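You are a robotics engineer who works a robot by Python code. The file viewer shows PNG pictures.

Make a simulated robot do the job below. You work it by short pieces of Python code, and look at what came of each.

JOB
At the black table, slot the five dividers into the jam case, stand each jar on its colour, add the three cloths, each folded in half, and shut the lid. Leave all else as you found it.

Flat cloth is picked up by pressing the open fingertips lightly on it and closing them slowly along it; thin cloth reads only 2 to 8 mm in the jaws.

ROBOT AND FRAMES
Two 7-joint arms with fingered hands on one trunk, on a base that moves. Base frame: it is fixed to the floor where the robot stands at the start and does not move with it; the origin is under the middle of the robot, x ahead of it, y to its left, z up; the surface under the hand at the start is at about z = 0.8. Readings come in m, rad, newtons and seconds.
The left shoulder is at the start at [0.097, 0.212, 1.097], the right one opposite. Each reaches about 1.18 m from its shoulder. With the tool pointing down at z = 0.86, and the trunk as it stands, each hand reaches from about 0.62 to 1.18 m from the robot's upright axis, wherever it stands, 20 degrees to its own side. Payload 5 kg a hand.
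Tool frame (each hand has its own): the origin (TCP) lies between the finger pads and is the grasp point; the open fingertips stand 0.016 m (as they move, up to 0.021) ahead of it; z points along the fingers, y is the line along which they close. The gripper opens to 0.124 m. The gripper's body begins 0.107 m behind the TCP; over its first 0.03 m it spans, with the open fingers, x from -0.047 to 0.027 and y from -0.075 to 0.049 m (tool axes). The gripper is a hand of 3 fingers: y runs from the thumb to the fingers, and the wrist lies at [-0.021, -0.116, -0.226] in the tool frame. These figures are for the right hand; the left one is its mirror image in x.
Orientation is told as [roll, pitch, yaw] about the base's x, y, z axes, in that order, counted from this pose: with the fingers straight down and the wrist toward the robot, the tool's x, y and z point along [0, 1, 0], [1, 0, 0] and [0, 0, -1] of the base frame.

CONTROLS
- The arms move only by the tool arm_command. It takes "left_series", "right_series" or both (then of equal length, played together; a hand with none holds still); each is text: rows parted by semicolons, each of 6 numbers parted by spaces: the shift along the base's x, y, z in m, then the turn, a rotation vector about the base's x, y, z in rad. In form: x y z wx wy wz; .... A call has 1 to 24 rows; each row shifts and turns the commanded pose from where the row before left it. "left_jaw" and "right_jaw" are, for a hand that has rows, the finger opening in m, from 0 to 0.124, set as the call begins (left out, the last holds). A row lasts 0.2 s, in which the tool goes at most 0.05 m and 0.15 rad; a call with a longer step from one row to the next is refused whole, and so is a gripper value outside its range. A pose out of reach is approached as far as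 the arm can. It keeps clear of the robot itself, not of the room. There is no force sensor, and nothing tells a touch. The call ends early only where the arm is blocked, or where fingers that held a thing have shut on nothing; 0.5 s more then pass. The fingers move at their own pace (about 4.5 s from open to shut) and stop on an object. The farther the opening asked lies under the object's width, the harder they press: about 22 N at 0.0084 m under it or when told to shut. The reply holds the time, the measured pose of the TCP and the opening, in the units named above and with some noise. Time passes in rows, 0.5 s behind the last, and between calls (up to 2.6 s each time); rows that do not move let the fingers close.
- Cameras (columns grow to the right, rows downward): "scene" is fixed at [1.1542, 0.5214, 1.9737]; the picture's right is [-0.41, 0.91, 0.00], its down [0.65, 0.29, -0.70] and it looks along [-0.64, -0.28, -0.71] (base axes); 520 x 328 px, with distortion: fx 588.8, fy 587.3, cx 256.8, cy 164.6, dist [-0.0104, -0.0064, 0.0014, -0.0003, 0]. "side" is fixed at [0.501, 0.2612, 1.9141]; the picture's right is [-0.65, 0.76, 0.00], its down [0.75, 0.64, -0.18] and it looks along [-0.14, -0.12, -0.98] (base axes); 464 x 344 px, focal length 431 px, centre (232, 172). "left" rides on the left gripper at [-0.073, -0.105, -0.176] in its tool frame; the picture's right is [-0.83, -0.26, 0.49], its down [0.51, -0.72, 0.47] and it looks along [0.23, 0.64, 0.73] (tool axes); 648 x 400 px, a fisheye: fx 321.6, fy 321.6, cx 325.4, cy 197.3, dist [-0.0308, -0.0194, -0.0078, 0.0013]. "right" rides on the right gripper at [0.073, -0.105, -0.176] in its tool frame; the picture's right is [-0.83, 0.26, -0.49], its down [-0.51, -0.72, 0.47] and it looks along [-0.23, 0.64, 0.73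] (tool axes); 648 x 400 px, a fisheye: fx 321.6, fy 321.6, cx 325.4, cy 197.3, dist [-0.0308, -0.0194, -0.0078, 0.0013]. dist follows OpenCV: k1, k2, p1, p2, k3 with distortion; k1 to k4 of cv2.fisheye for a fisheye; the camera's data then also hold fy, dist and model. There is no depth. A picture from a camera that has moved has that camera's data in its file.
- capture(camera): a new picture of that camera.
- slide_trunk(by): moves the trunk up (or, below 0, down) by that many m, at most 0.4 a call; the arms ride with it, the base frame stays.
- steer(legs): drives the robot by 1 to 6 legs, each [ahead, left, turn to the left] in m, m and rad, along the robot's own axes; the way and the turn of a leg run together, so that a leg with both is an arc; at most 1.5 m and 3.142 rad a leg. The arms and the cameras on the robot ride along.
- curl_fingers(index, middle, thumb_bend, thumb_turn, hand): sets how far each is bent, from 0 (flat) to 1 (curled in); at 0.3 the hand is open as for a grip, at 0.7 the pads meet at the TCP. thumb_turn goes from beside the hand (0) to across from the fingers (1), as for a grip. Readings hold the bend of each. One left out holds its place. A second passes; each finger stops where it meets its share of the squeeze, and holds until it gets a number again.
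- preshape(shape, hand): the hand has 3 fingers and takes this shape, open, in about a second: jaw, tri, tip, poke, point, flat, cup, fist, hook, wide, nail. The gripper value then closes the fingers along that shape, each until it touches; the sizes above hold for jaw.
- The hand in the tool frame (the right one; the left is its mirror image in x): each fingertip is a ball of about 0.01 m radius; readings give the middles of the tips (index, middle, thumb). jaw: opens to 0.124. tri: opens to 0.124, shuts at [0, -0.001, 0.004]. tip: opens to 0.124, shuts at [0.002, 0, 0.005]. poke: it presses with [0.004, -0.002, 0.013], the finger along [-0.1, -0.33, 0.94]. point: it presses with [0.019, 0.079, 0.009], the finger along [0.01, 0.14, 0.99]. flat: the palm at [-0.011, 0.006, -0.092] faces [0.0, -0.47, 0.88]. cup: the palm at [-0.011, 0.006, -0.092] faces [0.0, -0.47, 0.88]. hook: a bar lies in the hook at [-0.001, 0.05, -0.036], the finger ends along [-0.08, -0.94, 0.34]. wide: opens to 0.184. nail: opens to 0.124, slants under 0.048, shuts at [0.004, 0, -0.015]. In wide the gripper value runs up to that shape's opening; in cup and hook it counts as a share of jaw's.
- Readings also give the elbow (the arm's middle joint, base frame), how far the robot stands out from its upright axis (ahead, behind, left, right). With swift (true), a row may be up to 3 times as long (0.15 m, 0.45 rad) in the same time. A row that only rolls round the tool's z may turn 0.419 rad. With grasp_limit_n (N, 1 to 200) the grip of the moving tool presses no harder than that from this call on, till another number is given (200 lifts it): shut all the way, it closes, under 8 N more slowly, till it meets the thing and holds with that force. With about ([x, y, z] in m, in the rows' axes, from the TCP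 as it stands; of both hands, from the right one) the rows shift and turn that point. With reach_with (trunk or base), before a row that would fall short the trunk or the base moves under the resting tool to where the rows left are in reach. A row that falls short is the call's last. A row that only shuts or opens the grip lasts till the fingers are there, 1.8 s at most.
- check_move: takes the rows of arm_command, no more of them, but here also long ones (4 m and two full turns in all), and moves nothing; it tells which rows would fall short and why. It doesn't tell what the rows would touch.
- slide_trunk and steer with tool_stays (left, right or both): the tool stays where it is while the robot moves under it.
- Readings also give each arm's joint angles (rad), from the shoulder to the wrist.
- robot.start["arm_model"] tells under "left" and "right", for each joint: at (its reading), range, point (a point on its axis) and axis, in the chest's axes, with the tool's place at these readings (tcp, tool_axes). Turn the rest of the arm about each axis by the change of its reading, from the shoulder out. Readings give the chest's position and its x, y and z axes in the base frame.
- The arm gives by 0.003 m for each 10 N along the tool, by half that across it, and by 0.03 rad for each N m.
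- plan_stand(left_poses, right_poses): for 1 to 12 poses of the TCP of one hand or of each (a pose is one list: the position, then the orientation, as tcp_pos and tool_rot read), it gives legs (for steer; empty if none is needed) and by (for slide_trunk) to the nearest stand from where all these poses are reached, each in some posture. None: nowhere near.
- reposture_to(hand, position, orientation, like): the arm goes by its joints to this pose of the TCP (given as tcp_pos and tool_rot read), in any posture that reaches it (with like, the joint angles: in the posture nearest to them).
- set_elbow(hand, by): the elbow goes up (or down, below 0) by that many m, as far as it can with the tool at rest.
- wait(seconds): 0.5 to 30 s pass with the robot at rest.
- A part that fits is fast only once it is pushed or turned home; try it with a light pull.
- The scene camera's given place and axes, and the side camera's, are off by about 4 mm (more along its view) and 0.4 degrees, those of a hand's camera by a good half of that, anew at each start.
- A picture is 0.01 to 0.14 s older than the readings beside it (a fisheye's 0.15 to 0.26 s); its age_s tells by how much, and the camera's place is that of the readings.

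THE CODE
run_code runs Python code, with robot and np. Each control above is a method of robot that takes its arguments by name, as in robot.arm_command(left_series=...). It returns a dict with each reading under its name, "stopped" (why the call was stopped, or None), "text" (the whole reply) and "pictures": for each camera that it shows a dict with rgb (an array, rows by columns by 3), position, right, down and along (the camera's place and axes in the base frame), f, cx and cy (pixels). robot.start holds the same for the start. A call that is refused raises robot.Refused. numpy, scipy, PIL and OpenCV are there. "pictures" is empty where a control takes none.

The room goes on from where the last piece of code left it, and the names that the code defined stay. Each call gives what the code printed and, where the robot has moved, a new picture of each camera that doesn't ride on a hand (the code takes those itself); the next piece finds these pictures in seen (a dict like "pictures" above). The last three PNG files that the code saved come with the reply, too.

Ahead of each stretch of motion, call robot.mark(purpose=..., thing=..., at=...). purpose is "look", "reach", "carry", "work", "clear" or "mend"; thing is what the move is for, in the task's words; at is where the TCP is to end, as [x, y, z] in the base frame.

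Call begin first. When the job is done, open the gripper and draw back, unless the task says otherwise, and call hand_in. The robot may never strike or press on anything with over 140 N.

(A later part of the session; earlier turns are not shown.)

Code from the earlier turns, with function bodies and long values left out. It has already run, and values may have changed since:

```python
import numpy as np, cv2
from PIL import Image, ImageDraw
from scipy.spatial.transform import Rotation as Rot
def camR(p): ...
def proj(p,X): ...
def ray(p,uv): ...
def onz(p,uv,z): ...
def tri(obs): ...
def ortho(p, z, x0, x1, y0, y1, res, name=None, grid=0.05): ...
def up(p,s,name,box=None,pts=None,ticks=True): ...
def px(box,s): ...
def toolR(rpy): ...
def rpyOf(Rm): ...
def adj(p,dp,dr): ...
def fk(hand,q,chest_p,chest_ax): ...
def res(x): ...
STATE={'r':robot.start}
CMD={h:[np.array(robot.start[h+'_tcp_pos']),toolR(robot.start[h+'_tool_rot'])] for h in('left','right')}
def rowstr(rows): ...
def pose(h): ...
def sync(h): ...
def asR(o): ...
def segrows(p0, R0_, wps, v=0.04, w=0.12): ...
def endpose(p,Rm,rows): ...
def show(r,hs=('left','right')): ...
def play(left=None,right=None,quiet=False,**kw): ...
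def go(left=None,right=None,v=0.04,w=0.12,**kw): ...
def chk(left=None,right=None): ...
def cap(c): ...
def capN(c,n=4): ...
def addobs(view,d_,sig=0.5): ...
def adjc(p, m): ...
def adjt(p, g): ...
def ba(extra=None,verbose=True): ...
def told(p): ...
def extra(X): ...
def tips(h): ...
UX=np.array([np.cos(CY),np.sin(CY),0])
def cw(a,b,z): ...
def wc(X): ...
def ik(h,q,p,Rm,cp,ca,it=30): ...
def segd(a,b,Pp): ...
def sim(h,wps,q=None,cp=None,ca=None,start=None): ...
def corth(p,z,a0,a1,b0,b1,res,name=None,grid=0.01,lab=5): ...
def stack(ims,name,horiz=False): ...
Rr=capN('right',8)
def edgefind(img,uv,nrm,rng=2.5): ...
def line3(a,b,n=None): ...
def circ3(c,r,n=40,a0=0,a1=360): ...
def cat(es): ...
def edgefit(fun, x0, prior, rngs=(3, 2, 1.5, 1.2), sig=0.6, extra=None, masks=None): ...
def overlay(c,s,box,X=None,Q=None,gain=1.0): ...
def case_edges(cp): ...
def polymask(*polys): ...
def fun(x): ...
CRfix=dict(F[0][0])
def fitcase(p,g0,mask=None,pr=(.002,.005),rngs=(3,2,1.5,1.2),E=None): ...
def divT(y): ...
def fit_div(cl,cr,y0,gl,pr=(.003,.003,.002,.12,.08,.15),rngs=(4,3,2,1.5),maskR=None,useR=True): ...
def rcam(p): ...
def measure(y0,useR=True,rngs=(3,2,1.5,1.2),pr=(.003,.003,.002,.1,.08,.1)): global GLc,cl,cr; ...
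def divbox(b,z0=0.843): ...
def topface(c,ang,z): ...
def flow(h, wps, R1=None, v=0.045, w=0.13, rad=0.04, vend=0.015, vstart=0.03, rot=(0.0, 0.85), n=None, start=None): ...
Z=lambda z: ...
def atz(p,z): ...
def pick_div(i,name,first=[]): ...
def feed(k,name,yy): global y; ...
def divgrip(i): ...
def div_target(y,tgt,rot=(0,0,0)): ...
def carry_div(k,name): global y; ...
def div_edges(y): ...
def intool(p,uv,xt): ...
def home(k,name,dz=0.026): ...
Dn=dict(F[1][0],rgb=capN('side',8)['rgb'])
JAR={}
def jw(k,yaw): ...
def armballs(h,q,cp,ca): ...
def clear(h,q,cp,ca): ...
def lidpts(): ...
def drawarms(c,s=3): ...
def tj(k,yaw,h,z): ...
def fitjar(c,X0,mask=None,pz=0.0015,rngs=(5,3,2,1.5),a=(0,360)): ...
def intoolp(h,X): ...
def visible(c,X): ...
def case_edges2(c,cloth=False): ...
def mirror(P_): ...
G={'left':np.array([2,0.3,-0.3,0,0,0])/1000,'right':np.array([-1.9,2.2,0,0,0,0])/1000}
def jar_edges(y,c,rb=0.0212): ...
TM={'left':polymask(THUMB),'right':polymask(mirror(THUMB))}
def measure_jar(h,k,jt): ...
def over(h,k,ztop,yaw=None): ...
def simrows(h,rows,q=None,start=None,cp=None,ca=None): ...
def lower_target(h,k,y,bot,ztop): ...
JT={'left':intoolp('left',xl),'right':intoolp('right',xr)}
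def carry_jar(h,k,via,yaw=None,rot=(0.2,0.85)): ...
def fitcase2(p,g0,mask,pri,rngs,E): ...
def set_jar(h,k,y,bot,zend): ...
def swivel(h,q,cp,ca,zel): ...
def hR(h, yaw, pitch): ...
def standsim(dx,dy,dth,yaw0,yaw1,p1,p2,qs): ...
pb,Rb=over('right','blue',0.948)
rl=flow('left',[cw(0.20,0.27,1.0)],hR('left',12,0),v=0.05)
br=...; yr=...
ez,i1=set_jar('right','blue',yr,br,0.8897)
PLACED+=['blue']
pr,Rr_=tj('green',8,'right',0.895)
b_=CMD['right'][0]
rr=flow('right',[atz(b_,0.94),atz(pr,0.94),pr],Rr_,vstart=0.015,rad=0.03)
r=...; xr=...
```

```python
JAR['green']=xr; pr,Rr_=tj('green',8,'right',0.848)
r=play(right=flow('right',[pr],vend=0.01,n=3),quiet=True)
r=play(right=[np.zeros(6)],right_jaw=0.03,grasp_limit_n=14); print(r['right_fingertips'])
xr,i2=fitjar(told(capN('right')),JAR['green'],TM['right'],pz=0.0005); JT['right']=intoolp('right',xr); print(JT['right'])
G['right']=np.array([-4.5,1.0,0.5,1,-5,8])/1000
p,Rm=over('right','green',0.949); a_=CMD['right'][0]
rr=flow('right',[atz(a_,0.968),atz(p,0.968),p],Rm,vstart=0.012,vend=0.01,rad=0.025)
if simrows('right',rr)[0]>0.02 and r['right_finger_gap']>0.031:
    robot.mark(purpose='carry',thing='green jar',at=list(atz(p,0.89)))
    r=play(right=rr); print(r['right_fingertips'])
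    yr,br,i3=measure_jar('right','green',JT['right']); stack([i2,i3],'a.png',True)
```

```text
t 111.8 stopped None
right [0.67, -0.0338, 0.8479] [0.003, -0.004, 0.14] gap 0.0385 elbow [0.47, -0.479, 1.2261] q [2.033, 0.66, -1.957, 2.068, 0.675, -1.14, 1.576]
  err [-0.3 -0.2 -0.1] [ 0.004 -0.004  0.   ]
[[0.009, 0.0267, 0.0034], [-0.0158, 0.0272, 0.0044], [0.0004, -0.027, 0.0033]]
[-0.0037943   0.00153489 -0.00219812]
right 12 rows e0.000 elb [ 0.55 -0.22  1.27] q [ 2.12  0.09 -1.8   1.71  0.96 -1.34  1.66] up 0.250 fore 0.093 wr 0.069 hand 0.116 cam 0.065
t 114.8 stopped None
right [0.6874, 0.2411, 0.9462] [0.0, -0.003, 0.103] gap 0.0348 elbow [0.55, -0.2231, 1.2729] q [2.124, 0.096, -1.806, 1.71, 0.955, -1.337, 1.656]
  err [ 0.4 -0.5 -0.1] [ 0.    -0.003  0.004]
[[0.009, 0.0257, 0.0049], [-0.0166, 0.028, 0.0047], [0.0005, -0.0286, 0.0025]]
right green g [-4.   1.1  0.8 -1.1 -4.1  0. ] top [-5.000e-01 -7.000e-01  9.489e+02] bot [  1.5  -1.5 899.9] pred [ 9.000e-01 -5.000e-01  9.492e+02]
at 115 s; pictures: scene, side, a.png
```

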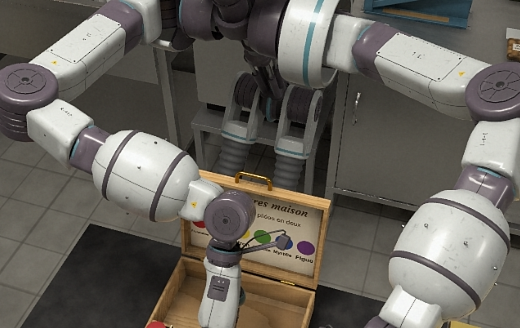

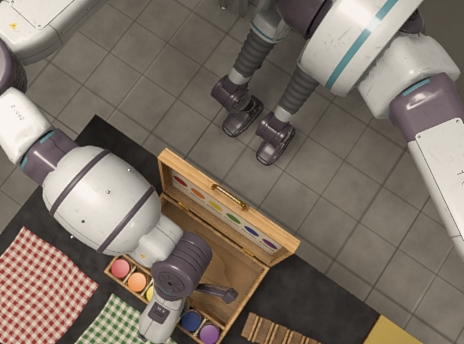

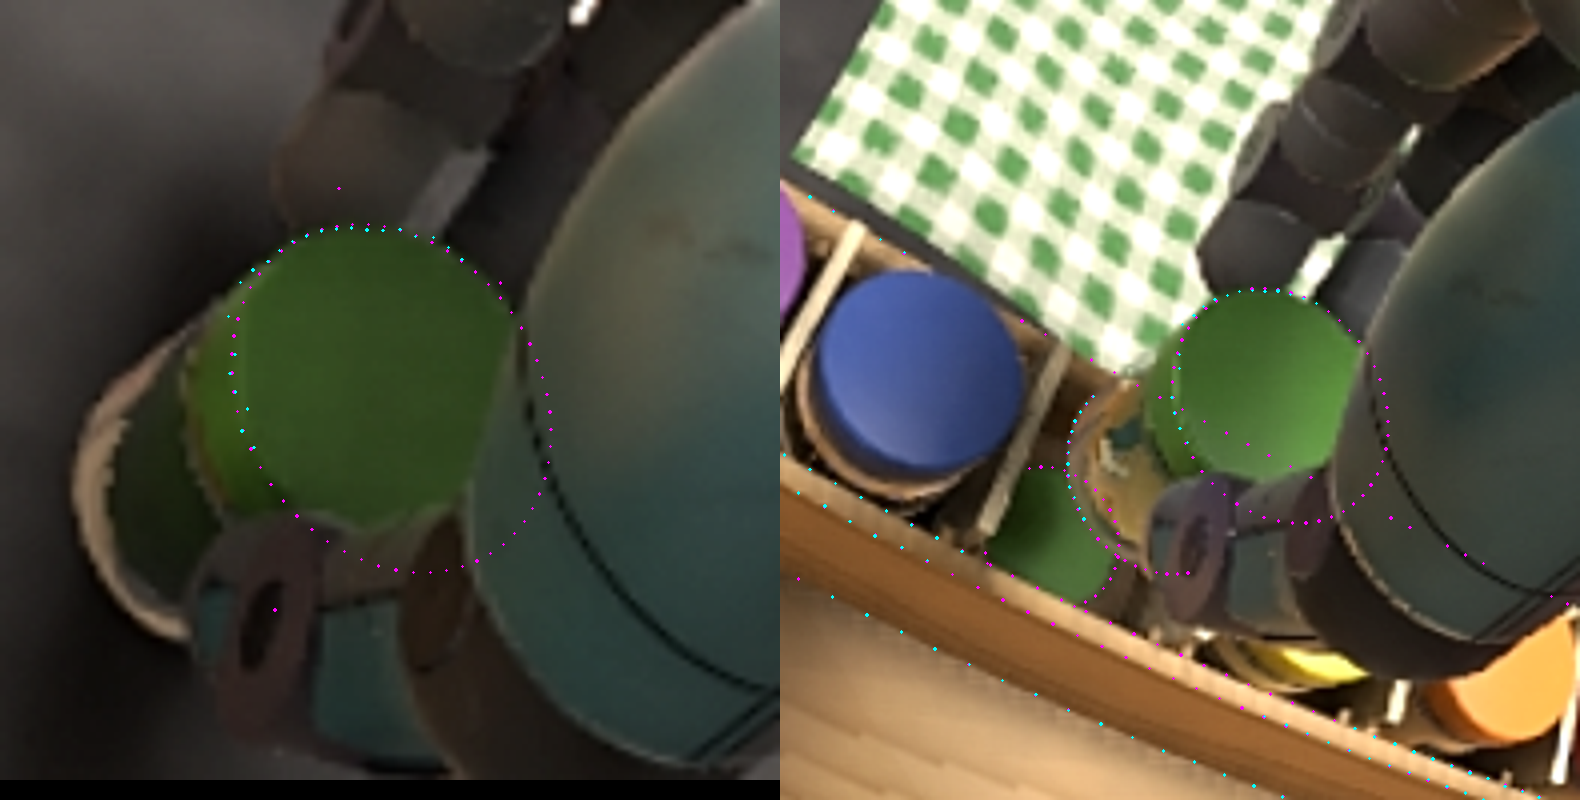

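```python
ez,i1=set_jar('right','green',yr,br,0.8897)
if ez<0.003:
    robot.mark(purpose='clear',thing='green jar',at=list(atz(CMD['right'][0],0.94)))
    r=play(right=[np.zeros(6)],right_jaw=0.056,quiet=True); PLACED+=['green']
Lw=capN('left',6)
corth(dict(CRfix,rgb=Rr['rgb']),0.802,0.05,0.37,-0.46,0.46,0.0005,'a.png',grid=0.05,lab=1)
corth(told(Lw),0.802,0.05,0.37,-0.46,0.46,0.0005,'b.png',grid=0.05,lab=1)
corth(dict(Dn,rgb=capN('side',4)['rgb']),0.802,0.05,0.37,-0.46,0.46,0.0005,'c.png',grid=0.05,lab=1);
```

```text
t 116.8 stopped None
right [0.6866, 0.2419, 0.8906] [0.002, -0.005, 0.103] gap 0.0348 elbow [0.551, -0.216, 1.2421] q [2.061, 0.08, -1.862, 1.684, 0.88, -1.299, 1.695]
  err [ 0.2 -0.4  0.9] [ 0.002 -0.005  0.004]
ez 0.0008999999999999009 df 0.0
at 118 s; pictures: scene, side, a.png, b.png, c.png
```

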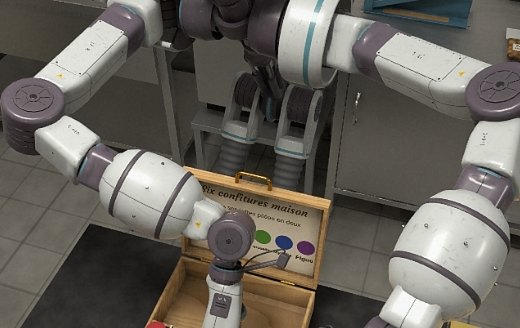

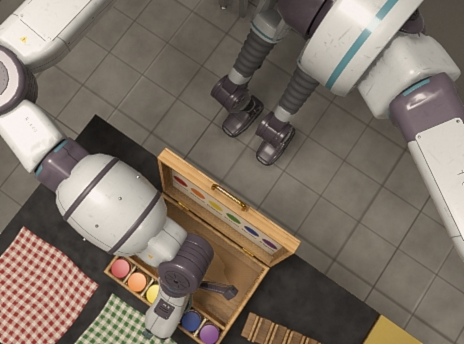

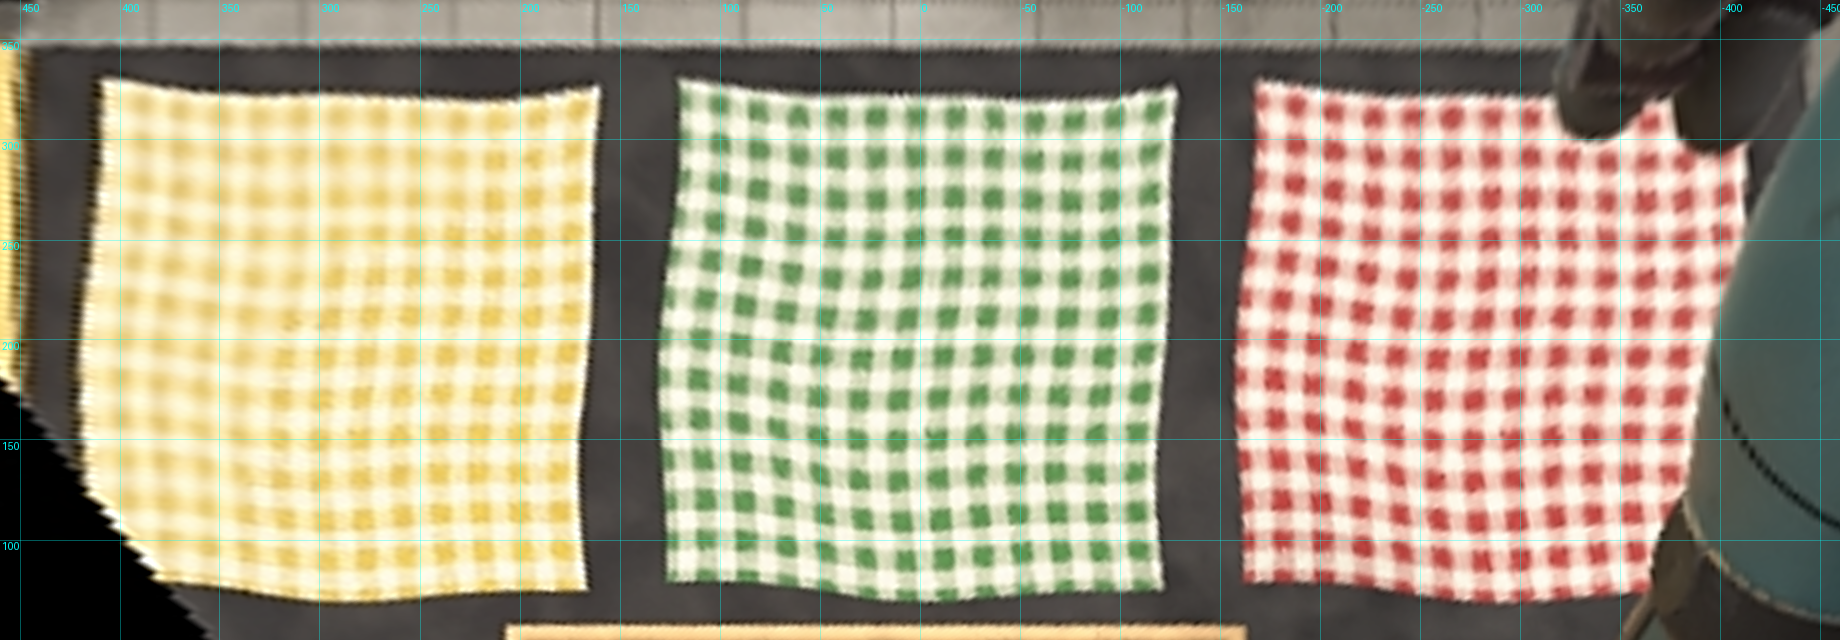

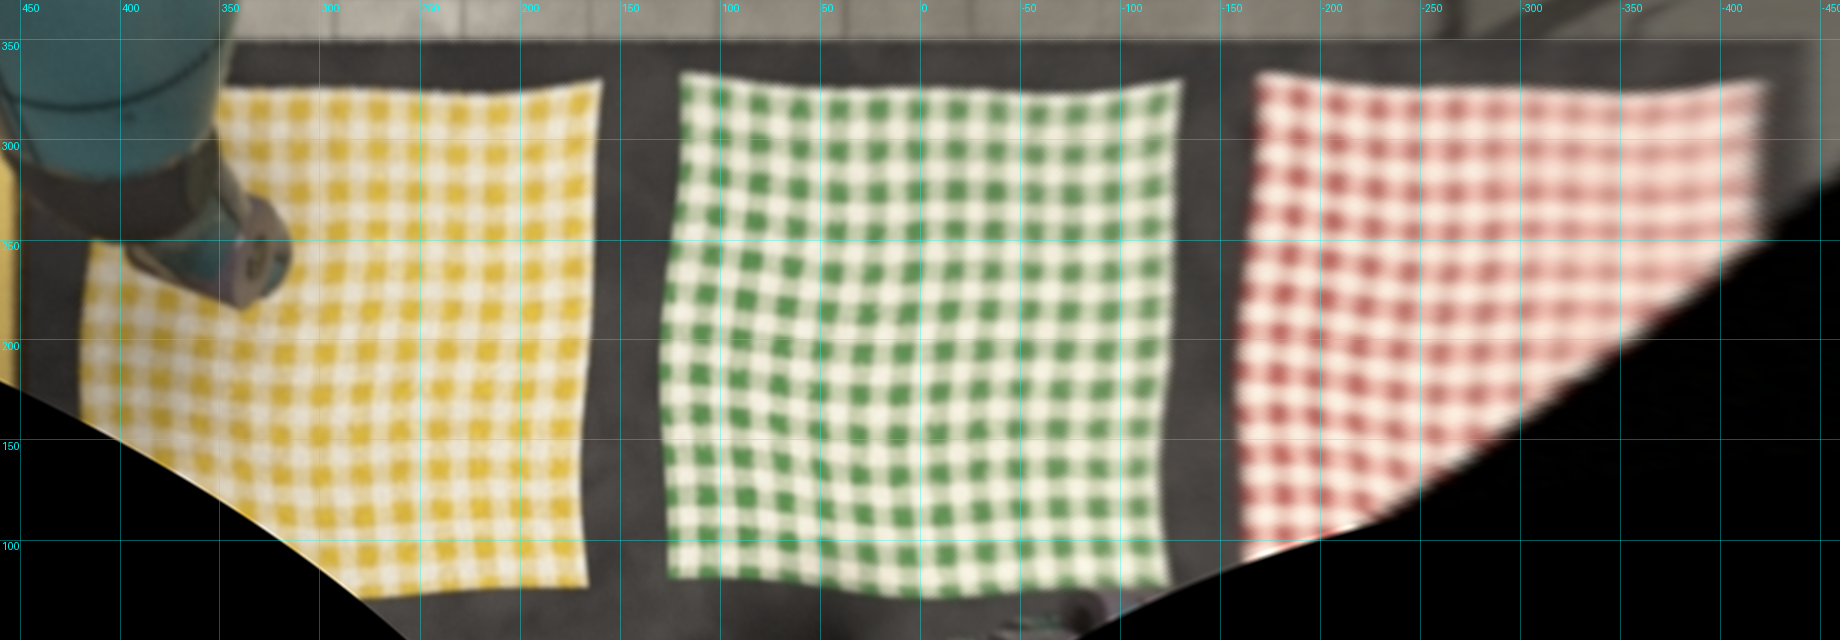

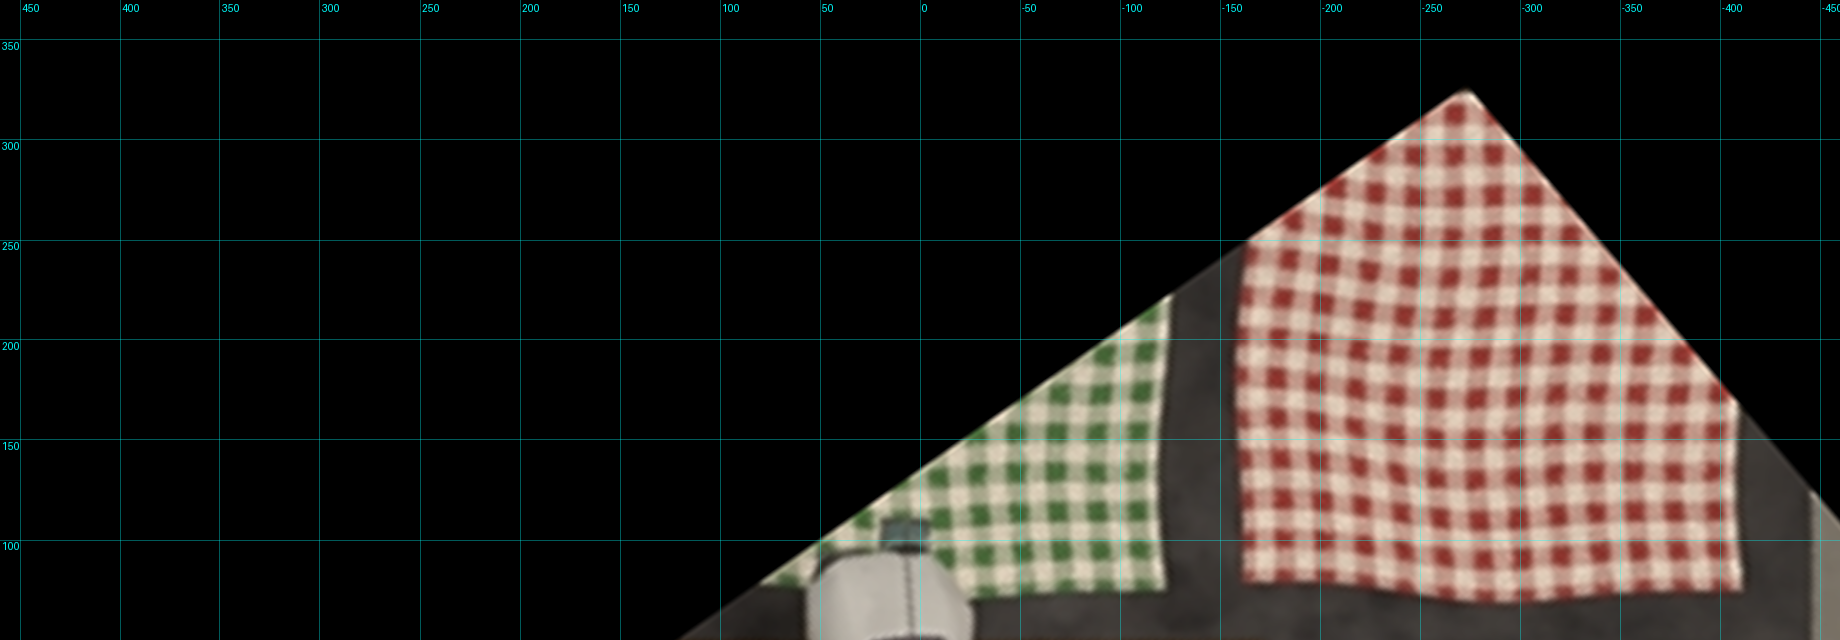

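```python
r=STATE['r']; cp,ca=r['chest position'],r['chest axes']; print(cp,r['robot x, y, heading'])
def standsim(dx,dy,dth,bcs,yaw0=12,yaw1=30,p1=24,p2=8):
    print('stand',dx,dy,dth)
    Rz=Rot.from_rotvec([0,0,dth]).as_matrix(); cp2=Rz@np.array(cp)+[dx,dy,0]; ca2=(Rz@np.array(ca).T).T
    for h in('left','right'):
        s=1 if h=='left' else -1; q=r[h+'_joint angles']; t,Rm,_,_=fk(h,q,cp2,ca2); stt=(t,Rm)
        for bc in bcs:
            rows=segrows(*stt,[(atz(stt[0],0.95),None),(cw(0.204,bc+s*0.1,0.95),hR(h,yaw0,0)),(cw(0.204,bc+s*0.1,0.812),None)]); print('pick',bc,end=' '); _,q=simrows(h,rows,q,stt,cp2,ca2); stt=endpose(*stt,rows)
            rows=segrows(*stt,[(cw(0.2,bc+s*0.1,1.03),None),(cw(-0.08,s*0.1,1.03),hR(h,yaw1,p1*.7)),(cw(-0.17,s*0.1,0.98),hR(h,yaw1,p1)),(cw(-0.17,s*0.1,0.925),None),(cw(-0.085,s*0.1,0.875),hR(h,yaw1,p2))]); print('  lay',end=' '); _,q=simrows(h,rows,q,stt,cp2,ca2); stt=endpose(*stt,rows)
standsim(0,0,0,[0.003,-0.286,0.292])
standsim(0.0,0.15,0.1,[0.292])
standsim(0.05,0.15,0.0,[0.292])
```

```text
[0.0535, -0.0001, 1.2517] [0.0006, -0.0071, 0.002]
stand 0 0 0
pick 0.003 left 11 rows e0.000 elb [0.45 0.5  1.32] q [-0.82  2.46  0.6   1.43  1.23 -0.32  1.03] up 0.169 fore 0.163 wr 0.253 hand 0.316 cam 0.283
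  lay left 22 rows e0.000 elb [0.26 0.64 1.35] q [-0.44  2.01  0.45  2.15  1.18 -0.53  0.73] up 0.186 fore 0.054 wr 0.032 hand 0.019 cam 0.024
pick -0.286 left 17 rows e0.075 elb [0.48 0.46 1.24] q [-1.06  2.54  1.1   1.57  0.87 -0.68  1.31] up 0.106 fore 0.067 wr 0.043 hand 0.084 cam 0.038
  lay left 25 rows e0.062 elb [0.22 0.67 1.23] q [-1.12  1.81  1.28  2.15  1.18 -0.82  0.54] up 0.107 fore 0.050 wr 0.033 hand 0.019 cam 0.024
pick 0.292 left 17 rows e0.000 elb [0.34 0.61 1.22] q [-1.11  2.1   1.05  1.07  2.02 -0.48 -0.28] up 0.190 fore 0.062 wr 0.045 hand 0.084 cam 0.038
  lay left 25 rows e0.000 elb [0.23 0.66 1.28] q [-0.72  1.87  0.82  2.15  1.19 -0.7   0.61] up 0.203 fore 0.052 wr 0.033 hand 0.019 cam 0.024
pick 0.003 right 12 rows e0.000 elb [ 0.54 -0.25  1.18] q [ 1.93  0.16 -1.87  1.17  1.02 -0.81  1.02] up 0.241 fore 0.079 wr 0.068 hand 0.134 cam 0.117
  lay right 22 rows e0.000 elb [ 0.51 -0.4   1.23] q [ 2.03  0.48 -1.85  1.99  0.99 -0.98  1.13] up 0.252 fore 0.056 wr 0.031 hand 0.019 cam 0.024
pick -0.286 right 17 rows e0.000 elb [ 0.49 -0.45  1.19] q [ 1.93  0.59 -1.85  1.29  1.18 -0.65  0.65] up 0.344 fore 0.067 wr 0.043 hand 0.084 cam 0.038
  lay right 25 rows e0.000 elb [ 0.51 -0.4   1.24] q [ 2.06  0.47 -1.89  1.99  1.   -0.95  1.15] up 0.339 fore 0.056 wr 0.031 hand 0.019 cam 0.024
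pick 0.292 right 17 rows e0.087 elb [ 0.5  -0.04  1.13] q [ 1.81 -0.3  -1.78  0.66  0.98 -0.89  1.03] up 0.026 fore 0.040 wr 0.043 hand 0.084 cam 0.038
  lay right 25 rows e0.080 elb [ 0.51 -0.4   1.23] q [ 2.02  0.48 -1.85  1.99  0.99 -0.98  1.13] up 0.036 fore 0.053 wr 0.031 hand 0.019 cam 0.024
stand 0.0 0.15 0.1
pick 0.292 left 10 rows e0.000 elb [0.38 0.71 1.29] q [-0.89  2.39  0.69  1.31  1.7  -0.29  0.38] up 0.268 fore 0.321 wr 0.356 hand 0.404 cam 0.335
  lay left 25 rows e0.000 elb [0.38 0.69 1.39] q [-0.65  2.45  0.68  2.17  0.92 -0.57  1.31] up 0.276 fore 0.056 wr 0.032 hand 0.019 cam 0.024
pick 0.292 right 12 rows e0.000 elb [0.56 0.   1.18] q [ 1.92  0.06 -1.87  1.1   0.98 -0.89  1.16] up 0.051 fore 0.082 wr 0.077 hand 0.143 cam 0.165
  lay right 25 rows e0.000 elb [ 0.44 -0.39  1.22] q [ 2.    0.94 -1.84  2.17  1.   -0.93  0.92] up 0.068 fore 0.056 wr 0.031 hand 0.019 cam 0.024
stand 0.05 0.15 0.0
pick 0.292 left 8 rows e0.000 elb [0.4  0.75 1.31] q [-0.75  2.17  0.56  1.53  1.32 -0.28  0.72] up 0.237 fore 0.339 wr 0.356 hand 0.404 cam 0.336
  lay left 25 rows e0.000 elb [0.42 0.72 1.37] q [-0.61  2.25  0.63  2.34  0.79 -0.69  1.38] up 0.240 fore 0.056 wr 0.032 hand 0.019 cam 0.024
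pick 0.292 right 10 rows e0.000 elb [ 0.59 -0.01  1.18] q [ 1.93 -0.03 -1.88  1.19  0.93 -0.93  1.24] up 0.059 fore 0.111 wr 0.131 hand 0.197 cam 0.199
  lay right 25 rows e0.000 elb [ 0.46 -0.4   1.21] q [ 1.99  0.84 -1.84  2.24  0.95 -0.97  0.99] up 0.076 fore 0.056 wr 0.031 hand 0.019 cam 0.024
at 118 s; pictures: none, as the robot has not moved
```

```python
def pinchpts(bc): return {'left':cw(0.2035,bc+0.097,0),'right':cw(0.199,bc-0.097,0)}
PP=pinchpts(0.003)
GC={'left':np.array([-0.001,0,0])+0.0028*UX,'right':np.array([-0.002,0.002,0])}
tl=atz(PP['left']-GC['left'],0.86); tr=atz(PP['right']-GC['right'],0.86)
robot.mark(purpose='reach',thing='green cloth',at=list(atz(tl,0.815)))
b_=CMD['right'][0]
rr=flow('right',[atz(b_,0.935),atz(tr+np.array([-0.03,0,0]),0.92),tr],hR('right',8,-1.5),vstart=0.015,rad=0.03)
rl=flow('left',[atz(tl+np.array([0,0.03,0]),0.93),tl],hR('left',8,-1.5),n=len(rr))
r=play(left=rl,right=rr,left_jaw=0.05,right_jaw=0.05); print(r['left_fingertips'],r['right_fingertips'])
Lp=capN('left'); Rp=capN('right')
stack([corth(told(Lp),0.802,0.05,0.37,-0.17,0.17,0.0004,grid=0.05,lab=1),corth(told(Rp),0.802,0.05,0.37,-0.17,0.17,0.0004,grid=0.05,lab=1)],'a.png',True)
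stack([Image.fromarray(Lp['rgb']),Image.fromarray(Rp['rgb'])],'b.png',True)
```

```text
t 120.5 stopped None
left [0.8785, 0.3333, 0.8601] [0.002, -0.031, -0.042] gap 0.0503 elbow [0.4271, 0.5219, 1.3289] q [-0.782, 2.388, 0.695, 1.515, 1.127, -0.459, 1.126]
right [0.8959, 0.1378, 0.8597] [-0.002, -0.028, 0.243] gap 0.05 elbow [0.547, -0.264, 1.2119] q [2.002, 0.182, -1.871, 1.253, 0.993, -0.881, 1.143]
  err [1.5 0.1 0.1] [-0.002 -0.005 -0.002]
  err [ 0.3 -0.2 -0.3] [ 0.002 -0.002  0.004]
[[-0.0079, 0.036, 0.0047], [0.0157, 0.0356, 0.0051], [0.0007, -0.0352, 0.0022]] [[0.0077, 0.0336, 0.0046], [-0.016, 0.0347, 0.0042], [-0.0006, -0.0358, 0.005]]
at 120 s; pictures: scene, side, a.png, b.png
```

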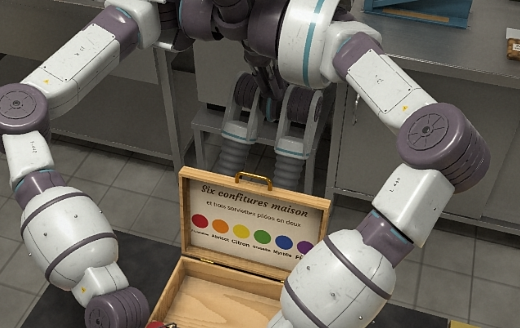

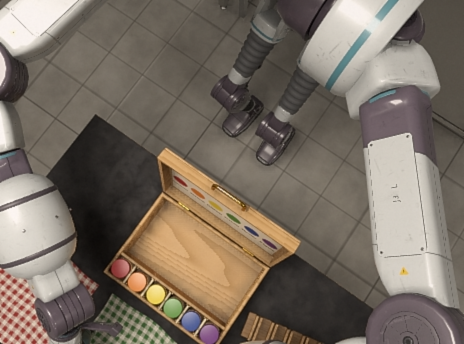

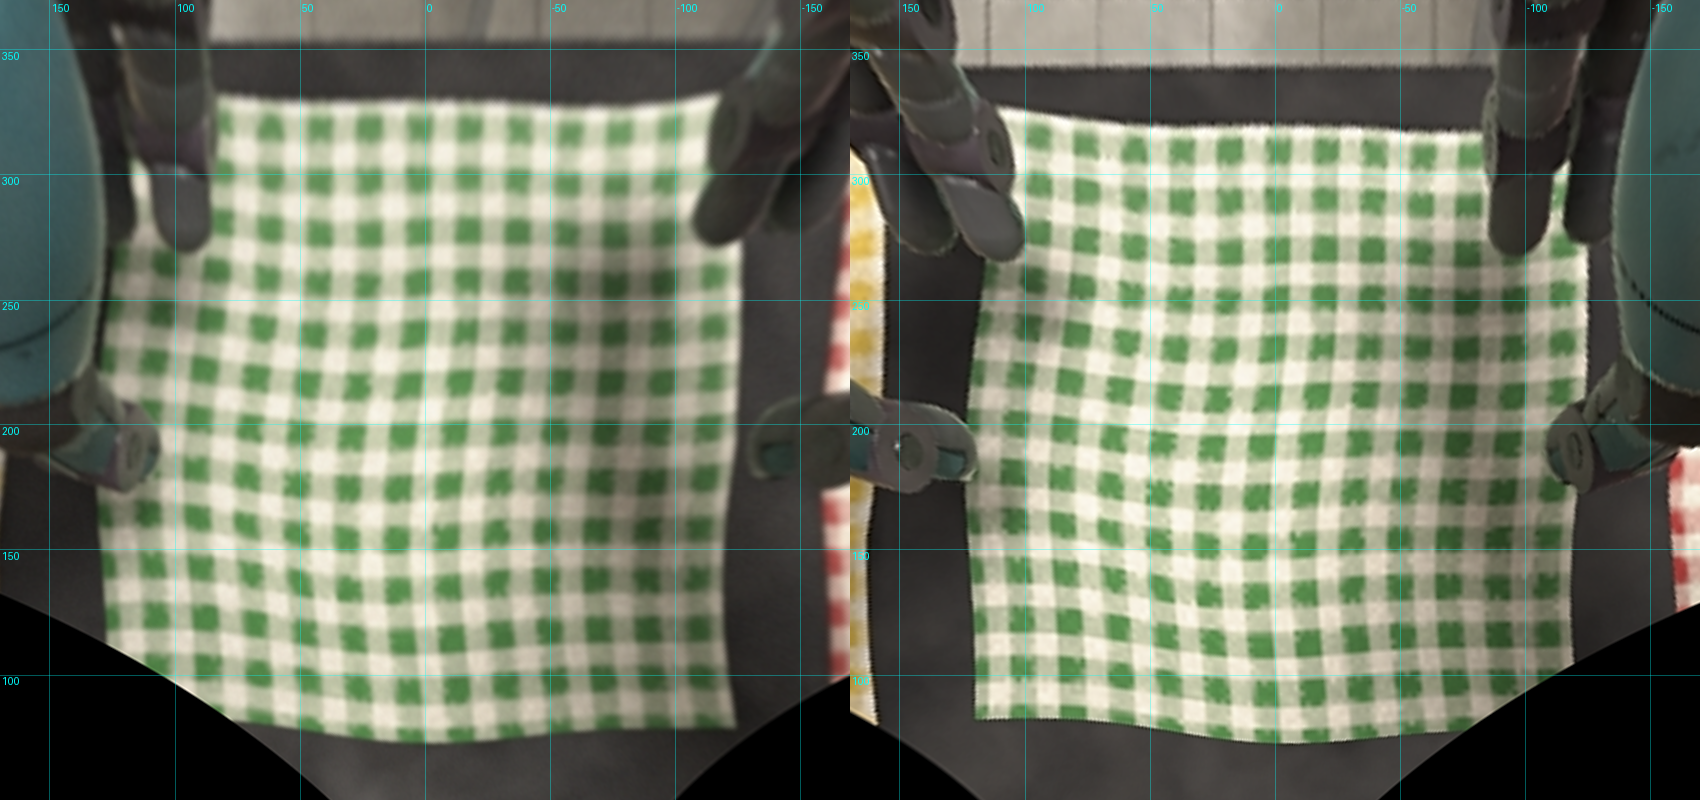

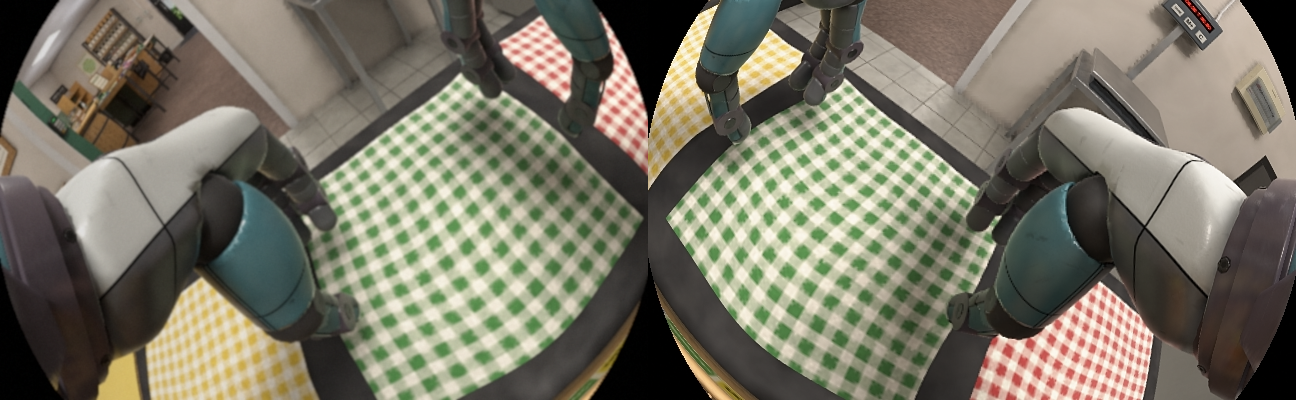

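```python
a_=CMD['left'][0]; b_=CMD['right'][0]
r=go(left=[(atz(a_,0.826),None,2),(atz(a_,0.8155),None,2)],right=[(atz(b_,0.825),hR('right',8,-0.5),2),(atz(b_,0.814),None,2)])
print(r['left_fingertips'],r['right_fingertips'])
Lp=capN('left'); Rp=capN('right')
stack([overlay(Lp,4,(430,0,648,200)),overlay(Rp,4,(0,0,220,200))],'b.png',True)
```

```text
t 121.7 stopped None
left [0.8778, 0.3329, 0.8194] [0.002, -0.026, -0.042] gap 0.0507 elbow [0.4371, 0.5157, 1.304] q [-0.862, 2.405, 0.707, 1.471, 1.058, -0.429, 1.183]
right [0.8953, 0.1376, 0.8145] [0.003, -0.009, 0.245] gap 0.05 elbow [0.5458, -0.2529, 1.185] q [1.943, 0.159, -1.887, 1.19, 0.981, -0.838, 1.131]
  err [ 0.8 -0.3  3.9] [-0.002 -0.    -0.002]
  err [-0.3 -0.4  0.5] [0.004 0.001 0.006]
[[-0.0079, 0.036, 0.0047], [0.0157, 0.0356, 0.0051], [0.0007, -0.0352, 0.0022]] [[0.0077, 0.0336, 0.0046], [-0.016, 0.0347, 0.0042], [-0.0006, -0.0358, 0.005]]
at 122 s; pictures: scene, side, b.png
```

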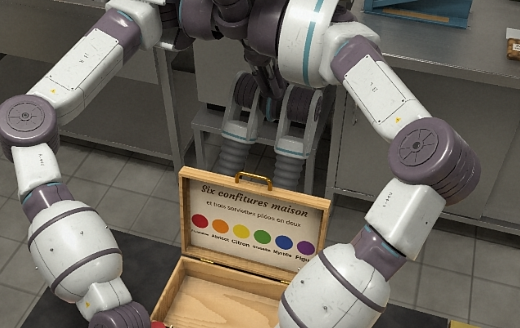

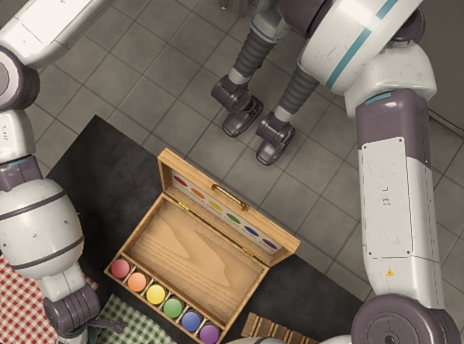

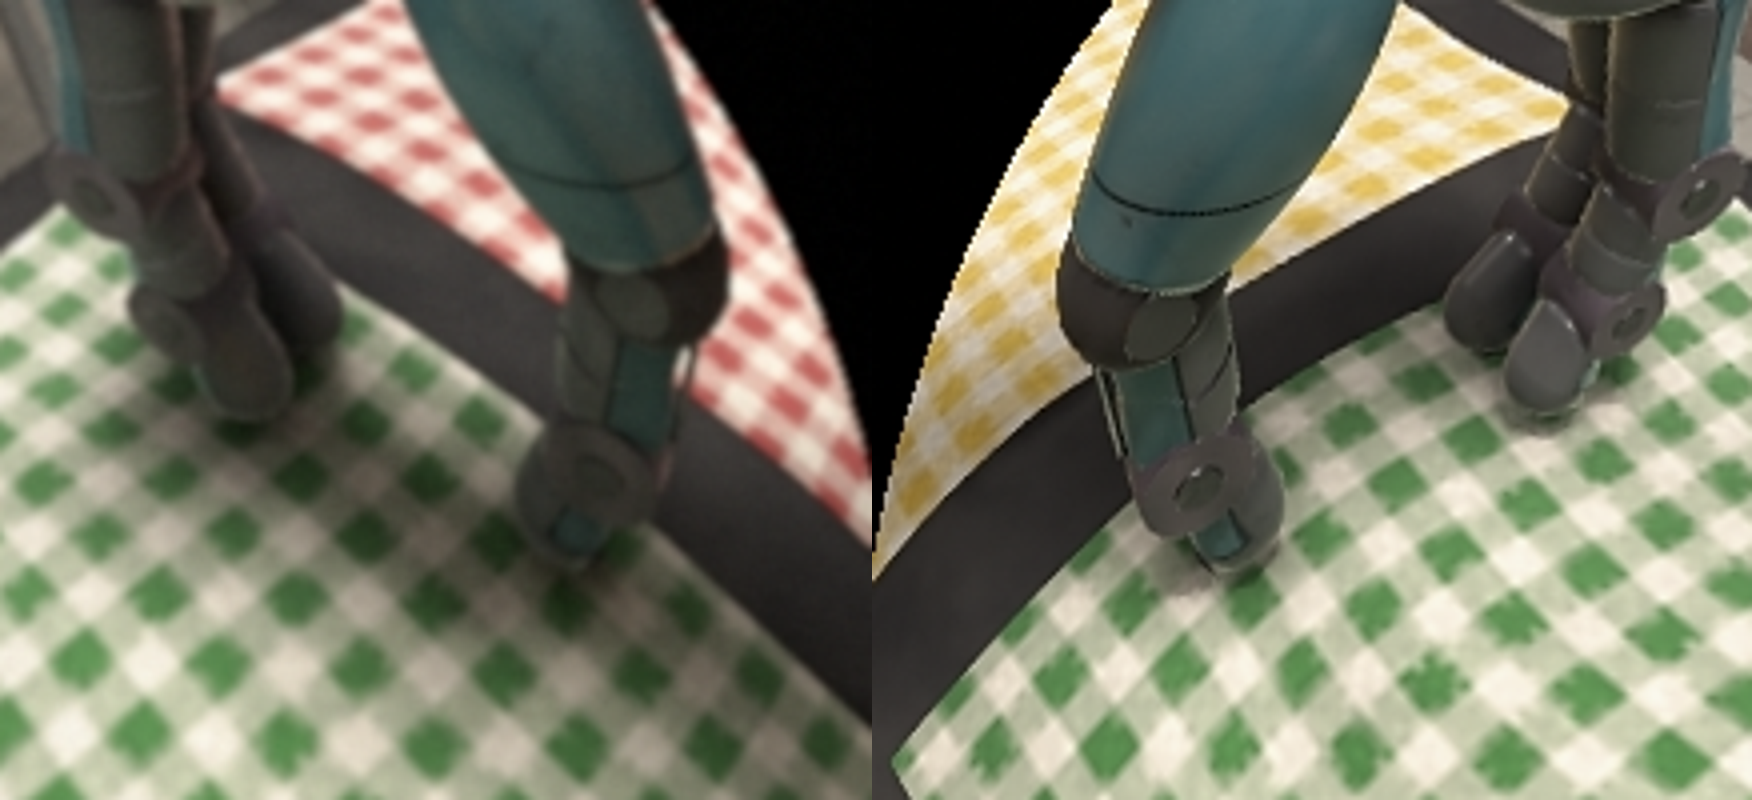

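```python
r=go(left=[(CMD['left'][0]+Z(0.0012),None,1)],right=[(CMD['right'][0]-Z(0.0025),None,1)])
ez=pose('right')[0][2]-CMD['right'][0][2]
if ez>0.0015:
    robot.mark(purpose='work',thing='green cloth',at=list(CMD['left'][0]))
    r=play(left=[np.zeros(6)]*3,right=[np.zeros(6)]*3,left_jaw=0.0,right_jaw=0.0,grasp_limit_n=12); print(r['left_fingertips'],r['right_fingertips'])
Lp=capN('left'); Rp=capN('right')
stack([overlay(Lp,2.4,(280,0,648,400)),overlay(Rp,2.4,(0,0,370,400))],'b.png',True)
```

```text
t 122.3 stopped None
left [0.877, 0.3328, 0.8203] [0.002, -0.026, -0.042] gap 0.0492 elbow [0.4368, 0.5161, 1.3048] q [-0.86, 2.405, 0.707, 1.473, 1.059, -0.429, 1.182]
right [0.8955, 0.1378, 0.8133] [0.003, -0.007, 0.245] gap 0.05 elbow [0.546, -0.2519, 1.1841] q [1.941, 0.157, -1.885, 1.185, 0.986, -0.838, 1.126]
  err [ 0.  -0.4  3.6] [-0.002 -0.    -0.002]
  err [-0.1 -0.2  1.8] [0.004 0.003 0.006]
t 125.9 stopped None
left [0.8764, 0.3321, 0.8201] [0.002, -0.03, -0.042] gap 0.0 elbow [0.4371, 0.5171, 1.3029] q [-0.864, 2.402, 0.71, 1.477, 1.045, -0.431, 1.192]
right [0.8948, 0.1381, 0.8152] [0.003, -0.01, 0.245] gap 0.0 elbow [0.5459, -0.253, 1.1849] q [1.943, 0.157, -1.885, 1.189, 0.981, -0.838, 1.129]
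  err [-0.6 -1.1  3.4] [-0.002 -0.004 -0.002]
  err [-0.8  0.1  3.7] [ 0.004 -0.     0.006]
[[-0.0084, 0.0019, 0.0055], [0.0147, -0.0003, 0.004], [0.001, -0.0103, 0.0041]] [[0.0092, 0.0023, 0.005], [-0.0152, 0.0051, 0.0052], [-0.0013, -0.0155, 0.0039]]
at 126 s; pictures: scene, side, b.png
```

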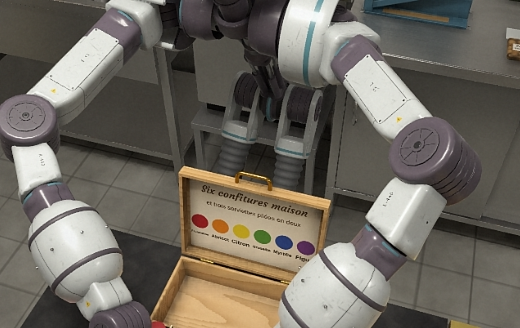

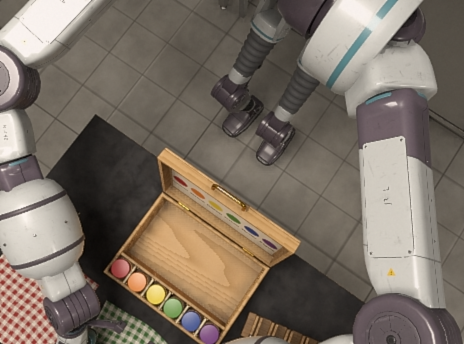

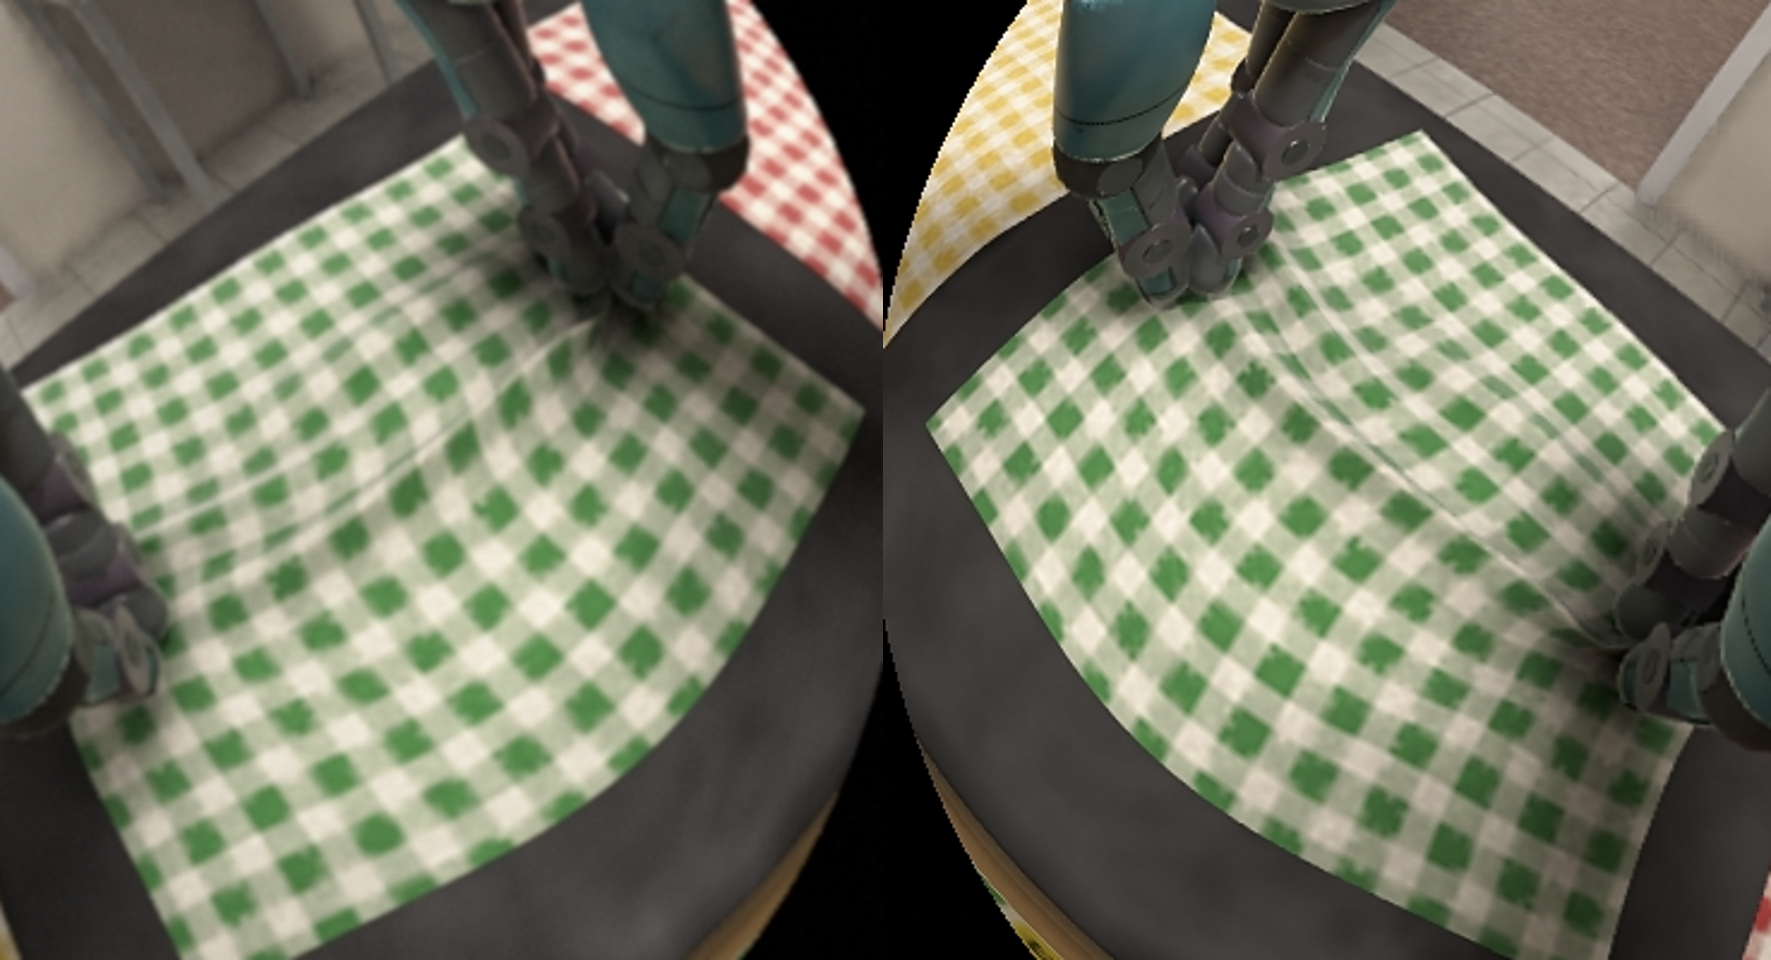

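```python
robot.mark(purpose='carry',thing='green cloth',at=list(cw(-0.08,0.097,0.88)))
a_=CMD['left'][0]; b_=CMD['right'][0]
r=go(left=[(a_+Z(0.01),None,1),(atz(a_,0.853),None,2)],right=[(b_+Z(0.01),None,1),(atz(b_,0.848),None,2)]); print(r['left_fingertips'],r['right_fingertips'])
Lp=capN('left'); Rp=capN('right')
stack([overlay(Lp,2.4,(280,0,648,400)),overlay(Rp,2.4,(0,0,370,400))],'b.png',True)
```

```text
t 127.0 stopped None
left [0.8777, 0.3327, 0.8527] [0.002, -0.031, -0.04] gap 0.0 elbow [0.4288, 0.5211, 1.3251] q [-0.798, 2.393, 0.693, 1.51, 1.107, -0.452, 1.145]
right [0.8956, 0.1377, 0.8475] [0.003, -0.009, 0.245] gap 0.0 elbow [0.5471, -0.2599, 1.2048] q [1.986, 0.173, -1.873, 1.227, 1.014, -0.871, 1.121]
  err [ 0.7 -0.5 -0.3] [-0.002 -0.005  0.   ]
  err [ 0.  -0.3 -0.5] [0.004 0.001 0.006]
[[-0.0088, 0.0053, 0.0051], [0.0162, 0.0051, 0.0051], [0.0004, -0.0093, 0.0044]] [[0.0083, 0.0012, 0.0033], [-0.0153, 0.0027, 0.0049], [-0.0012, -0.0112, 0.0027]]
at 127 s; pictures: scene, side, b.png
```

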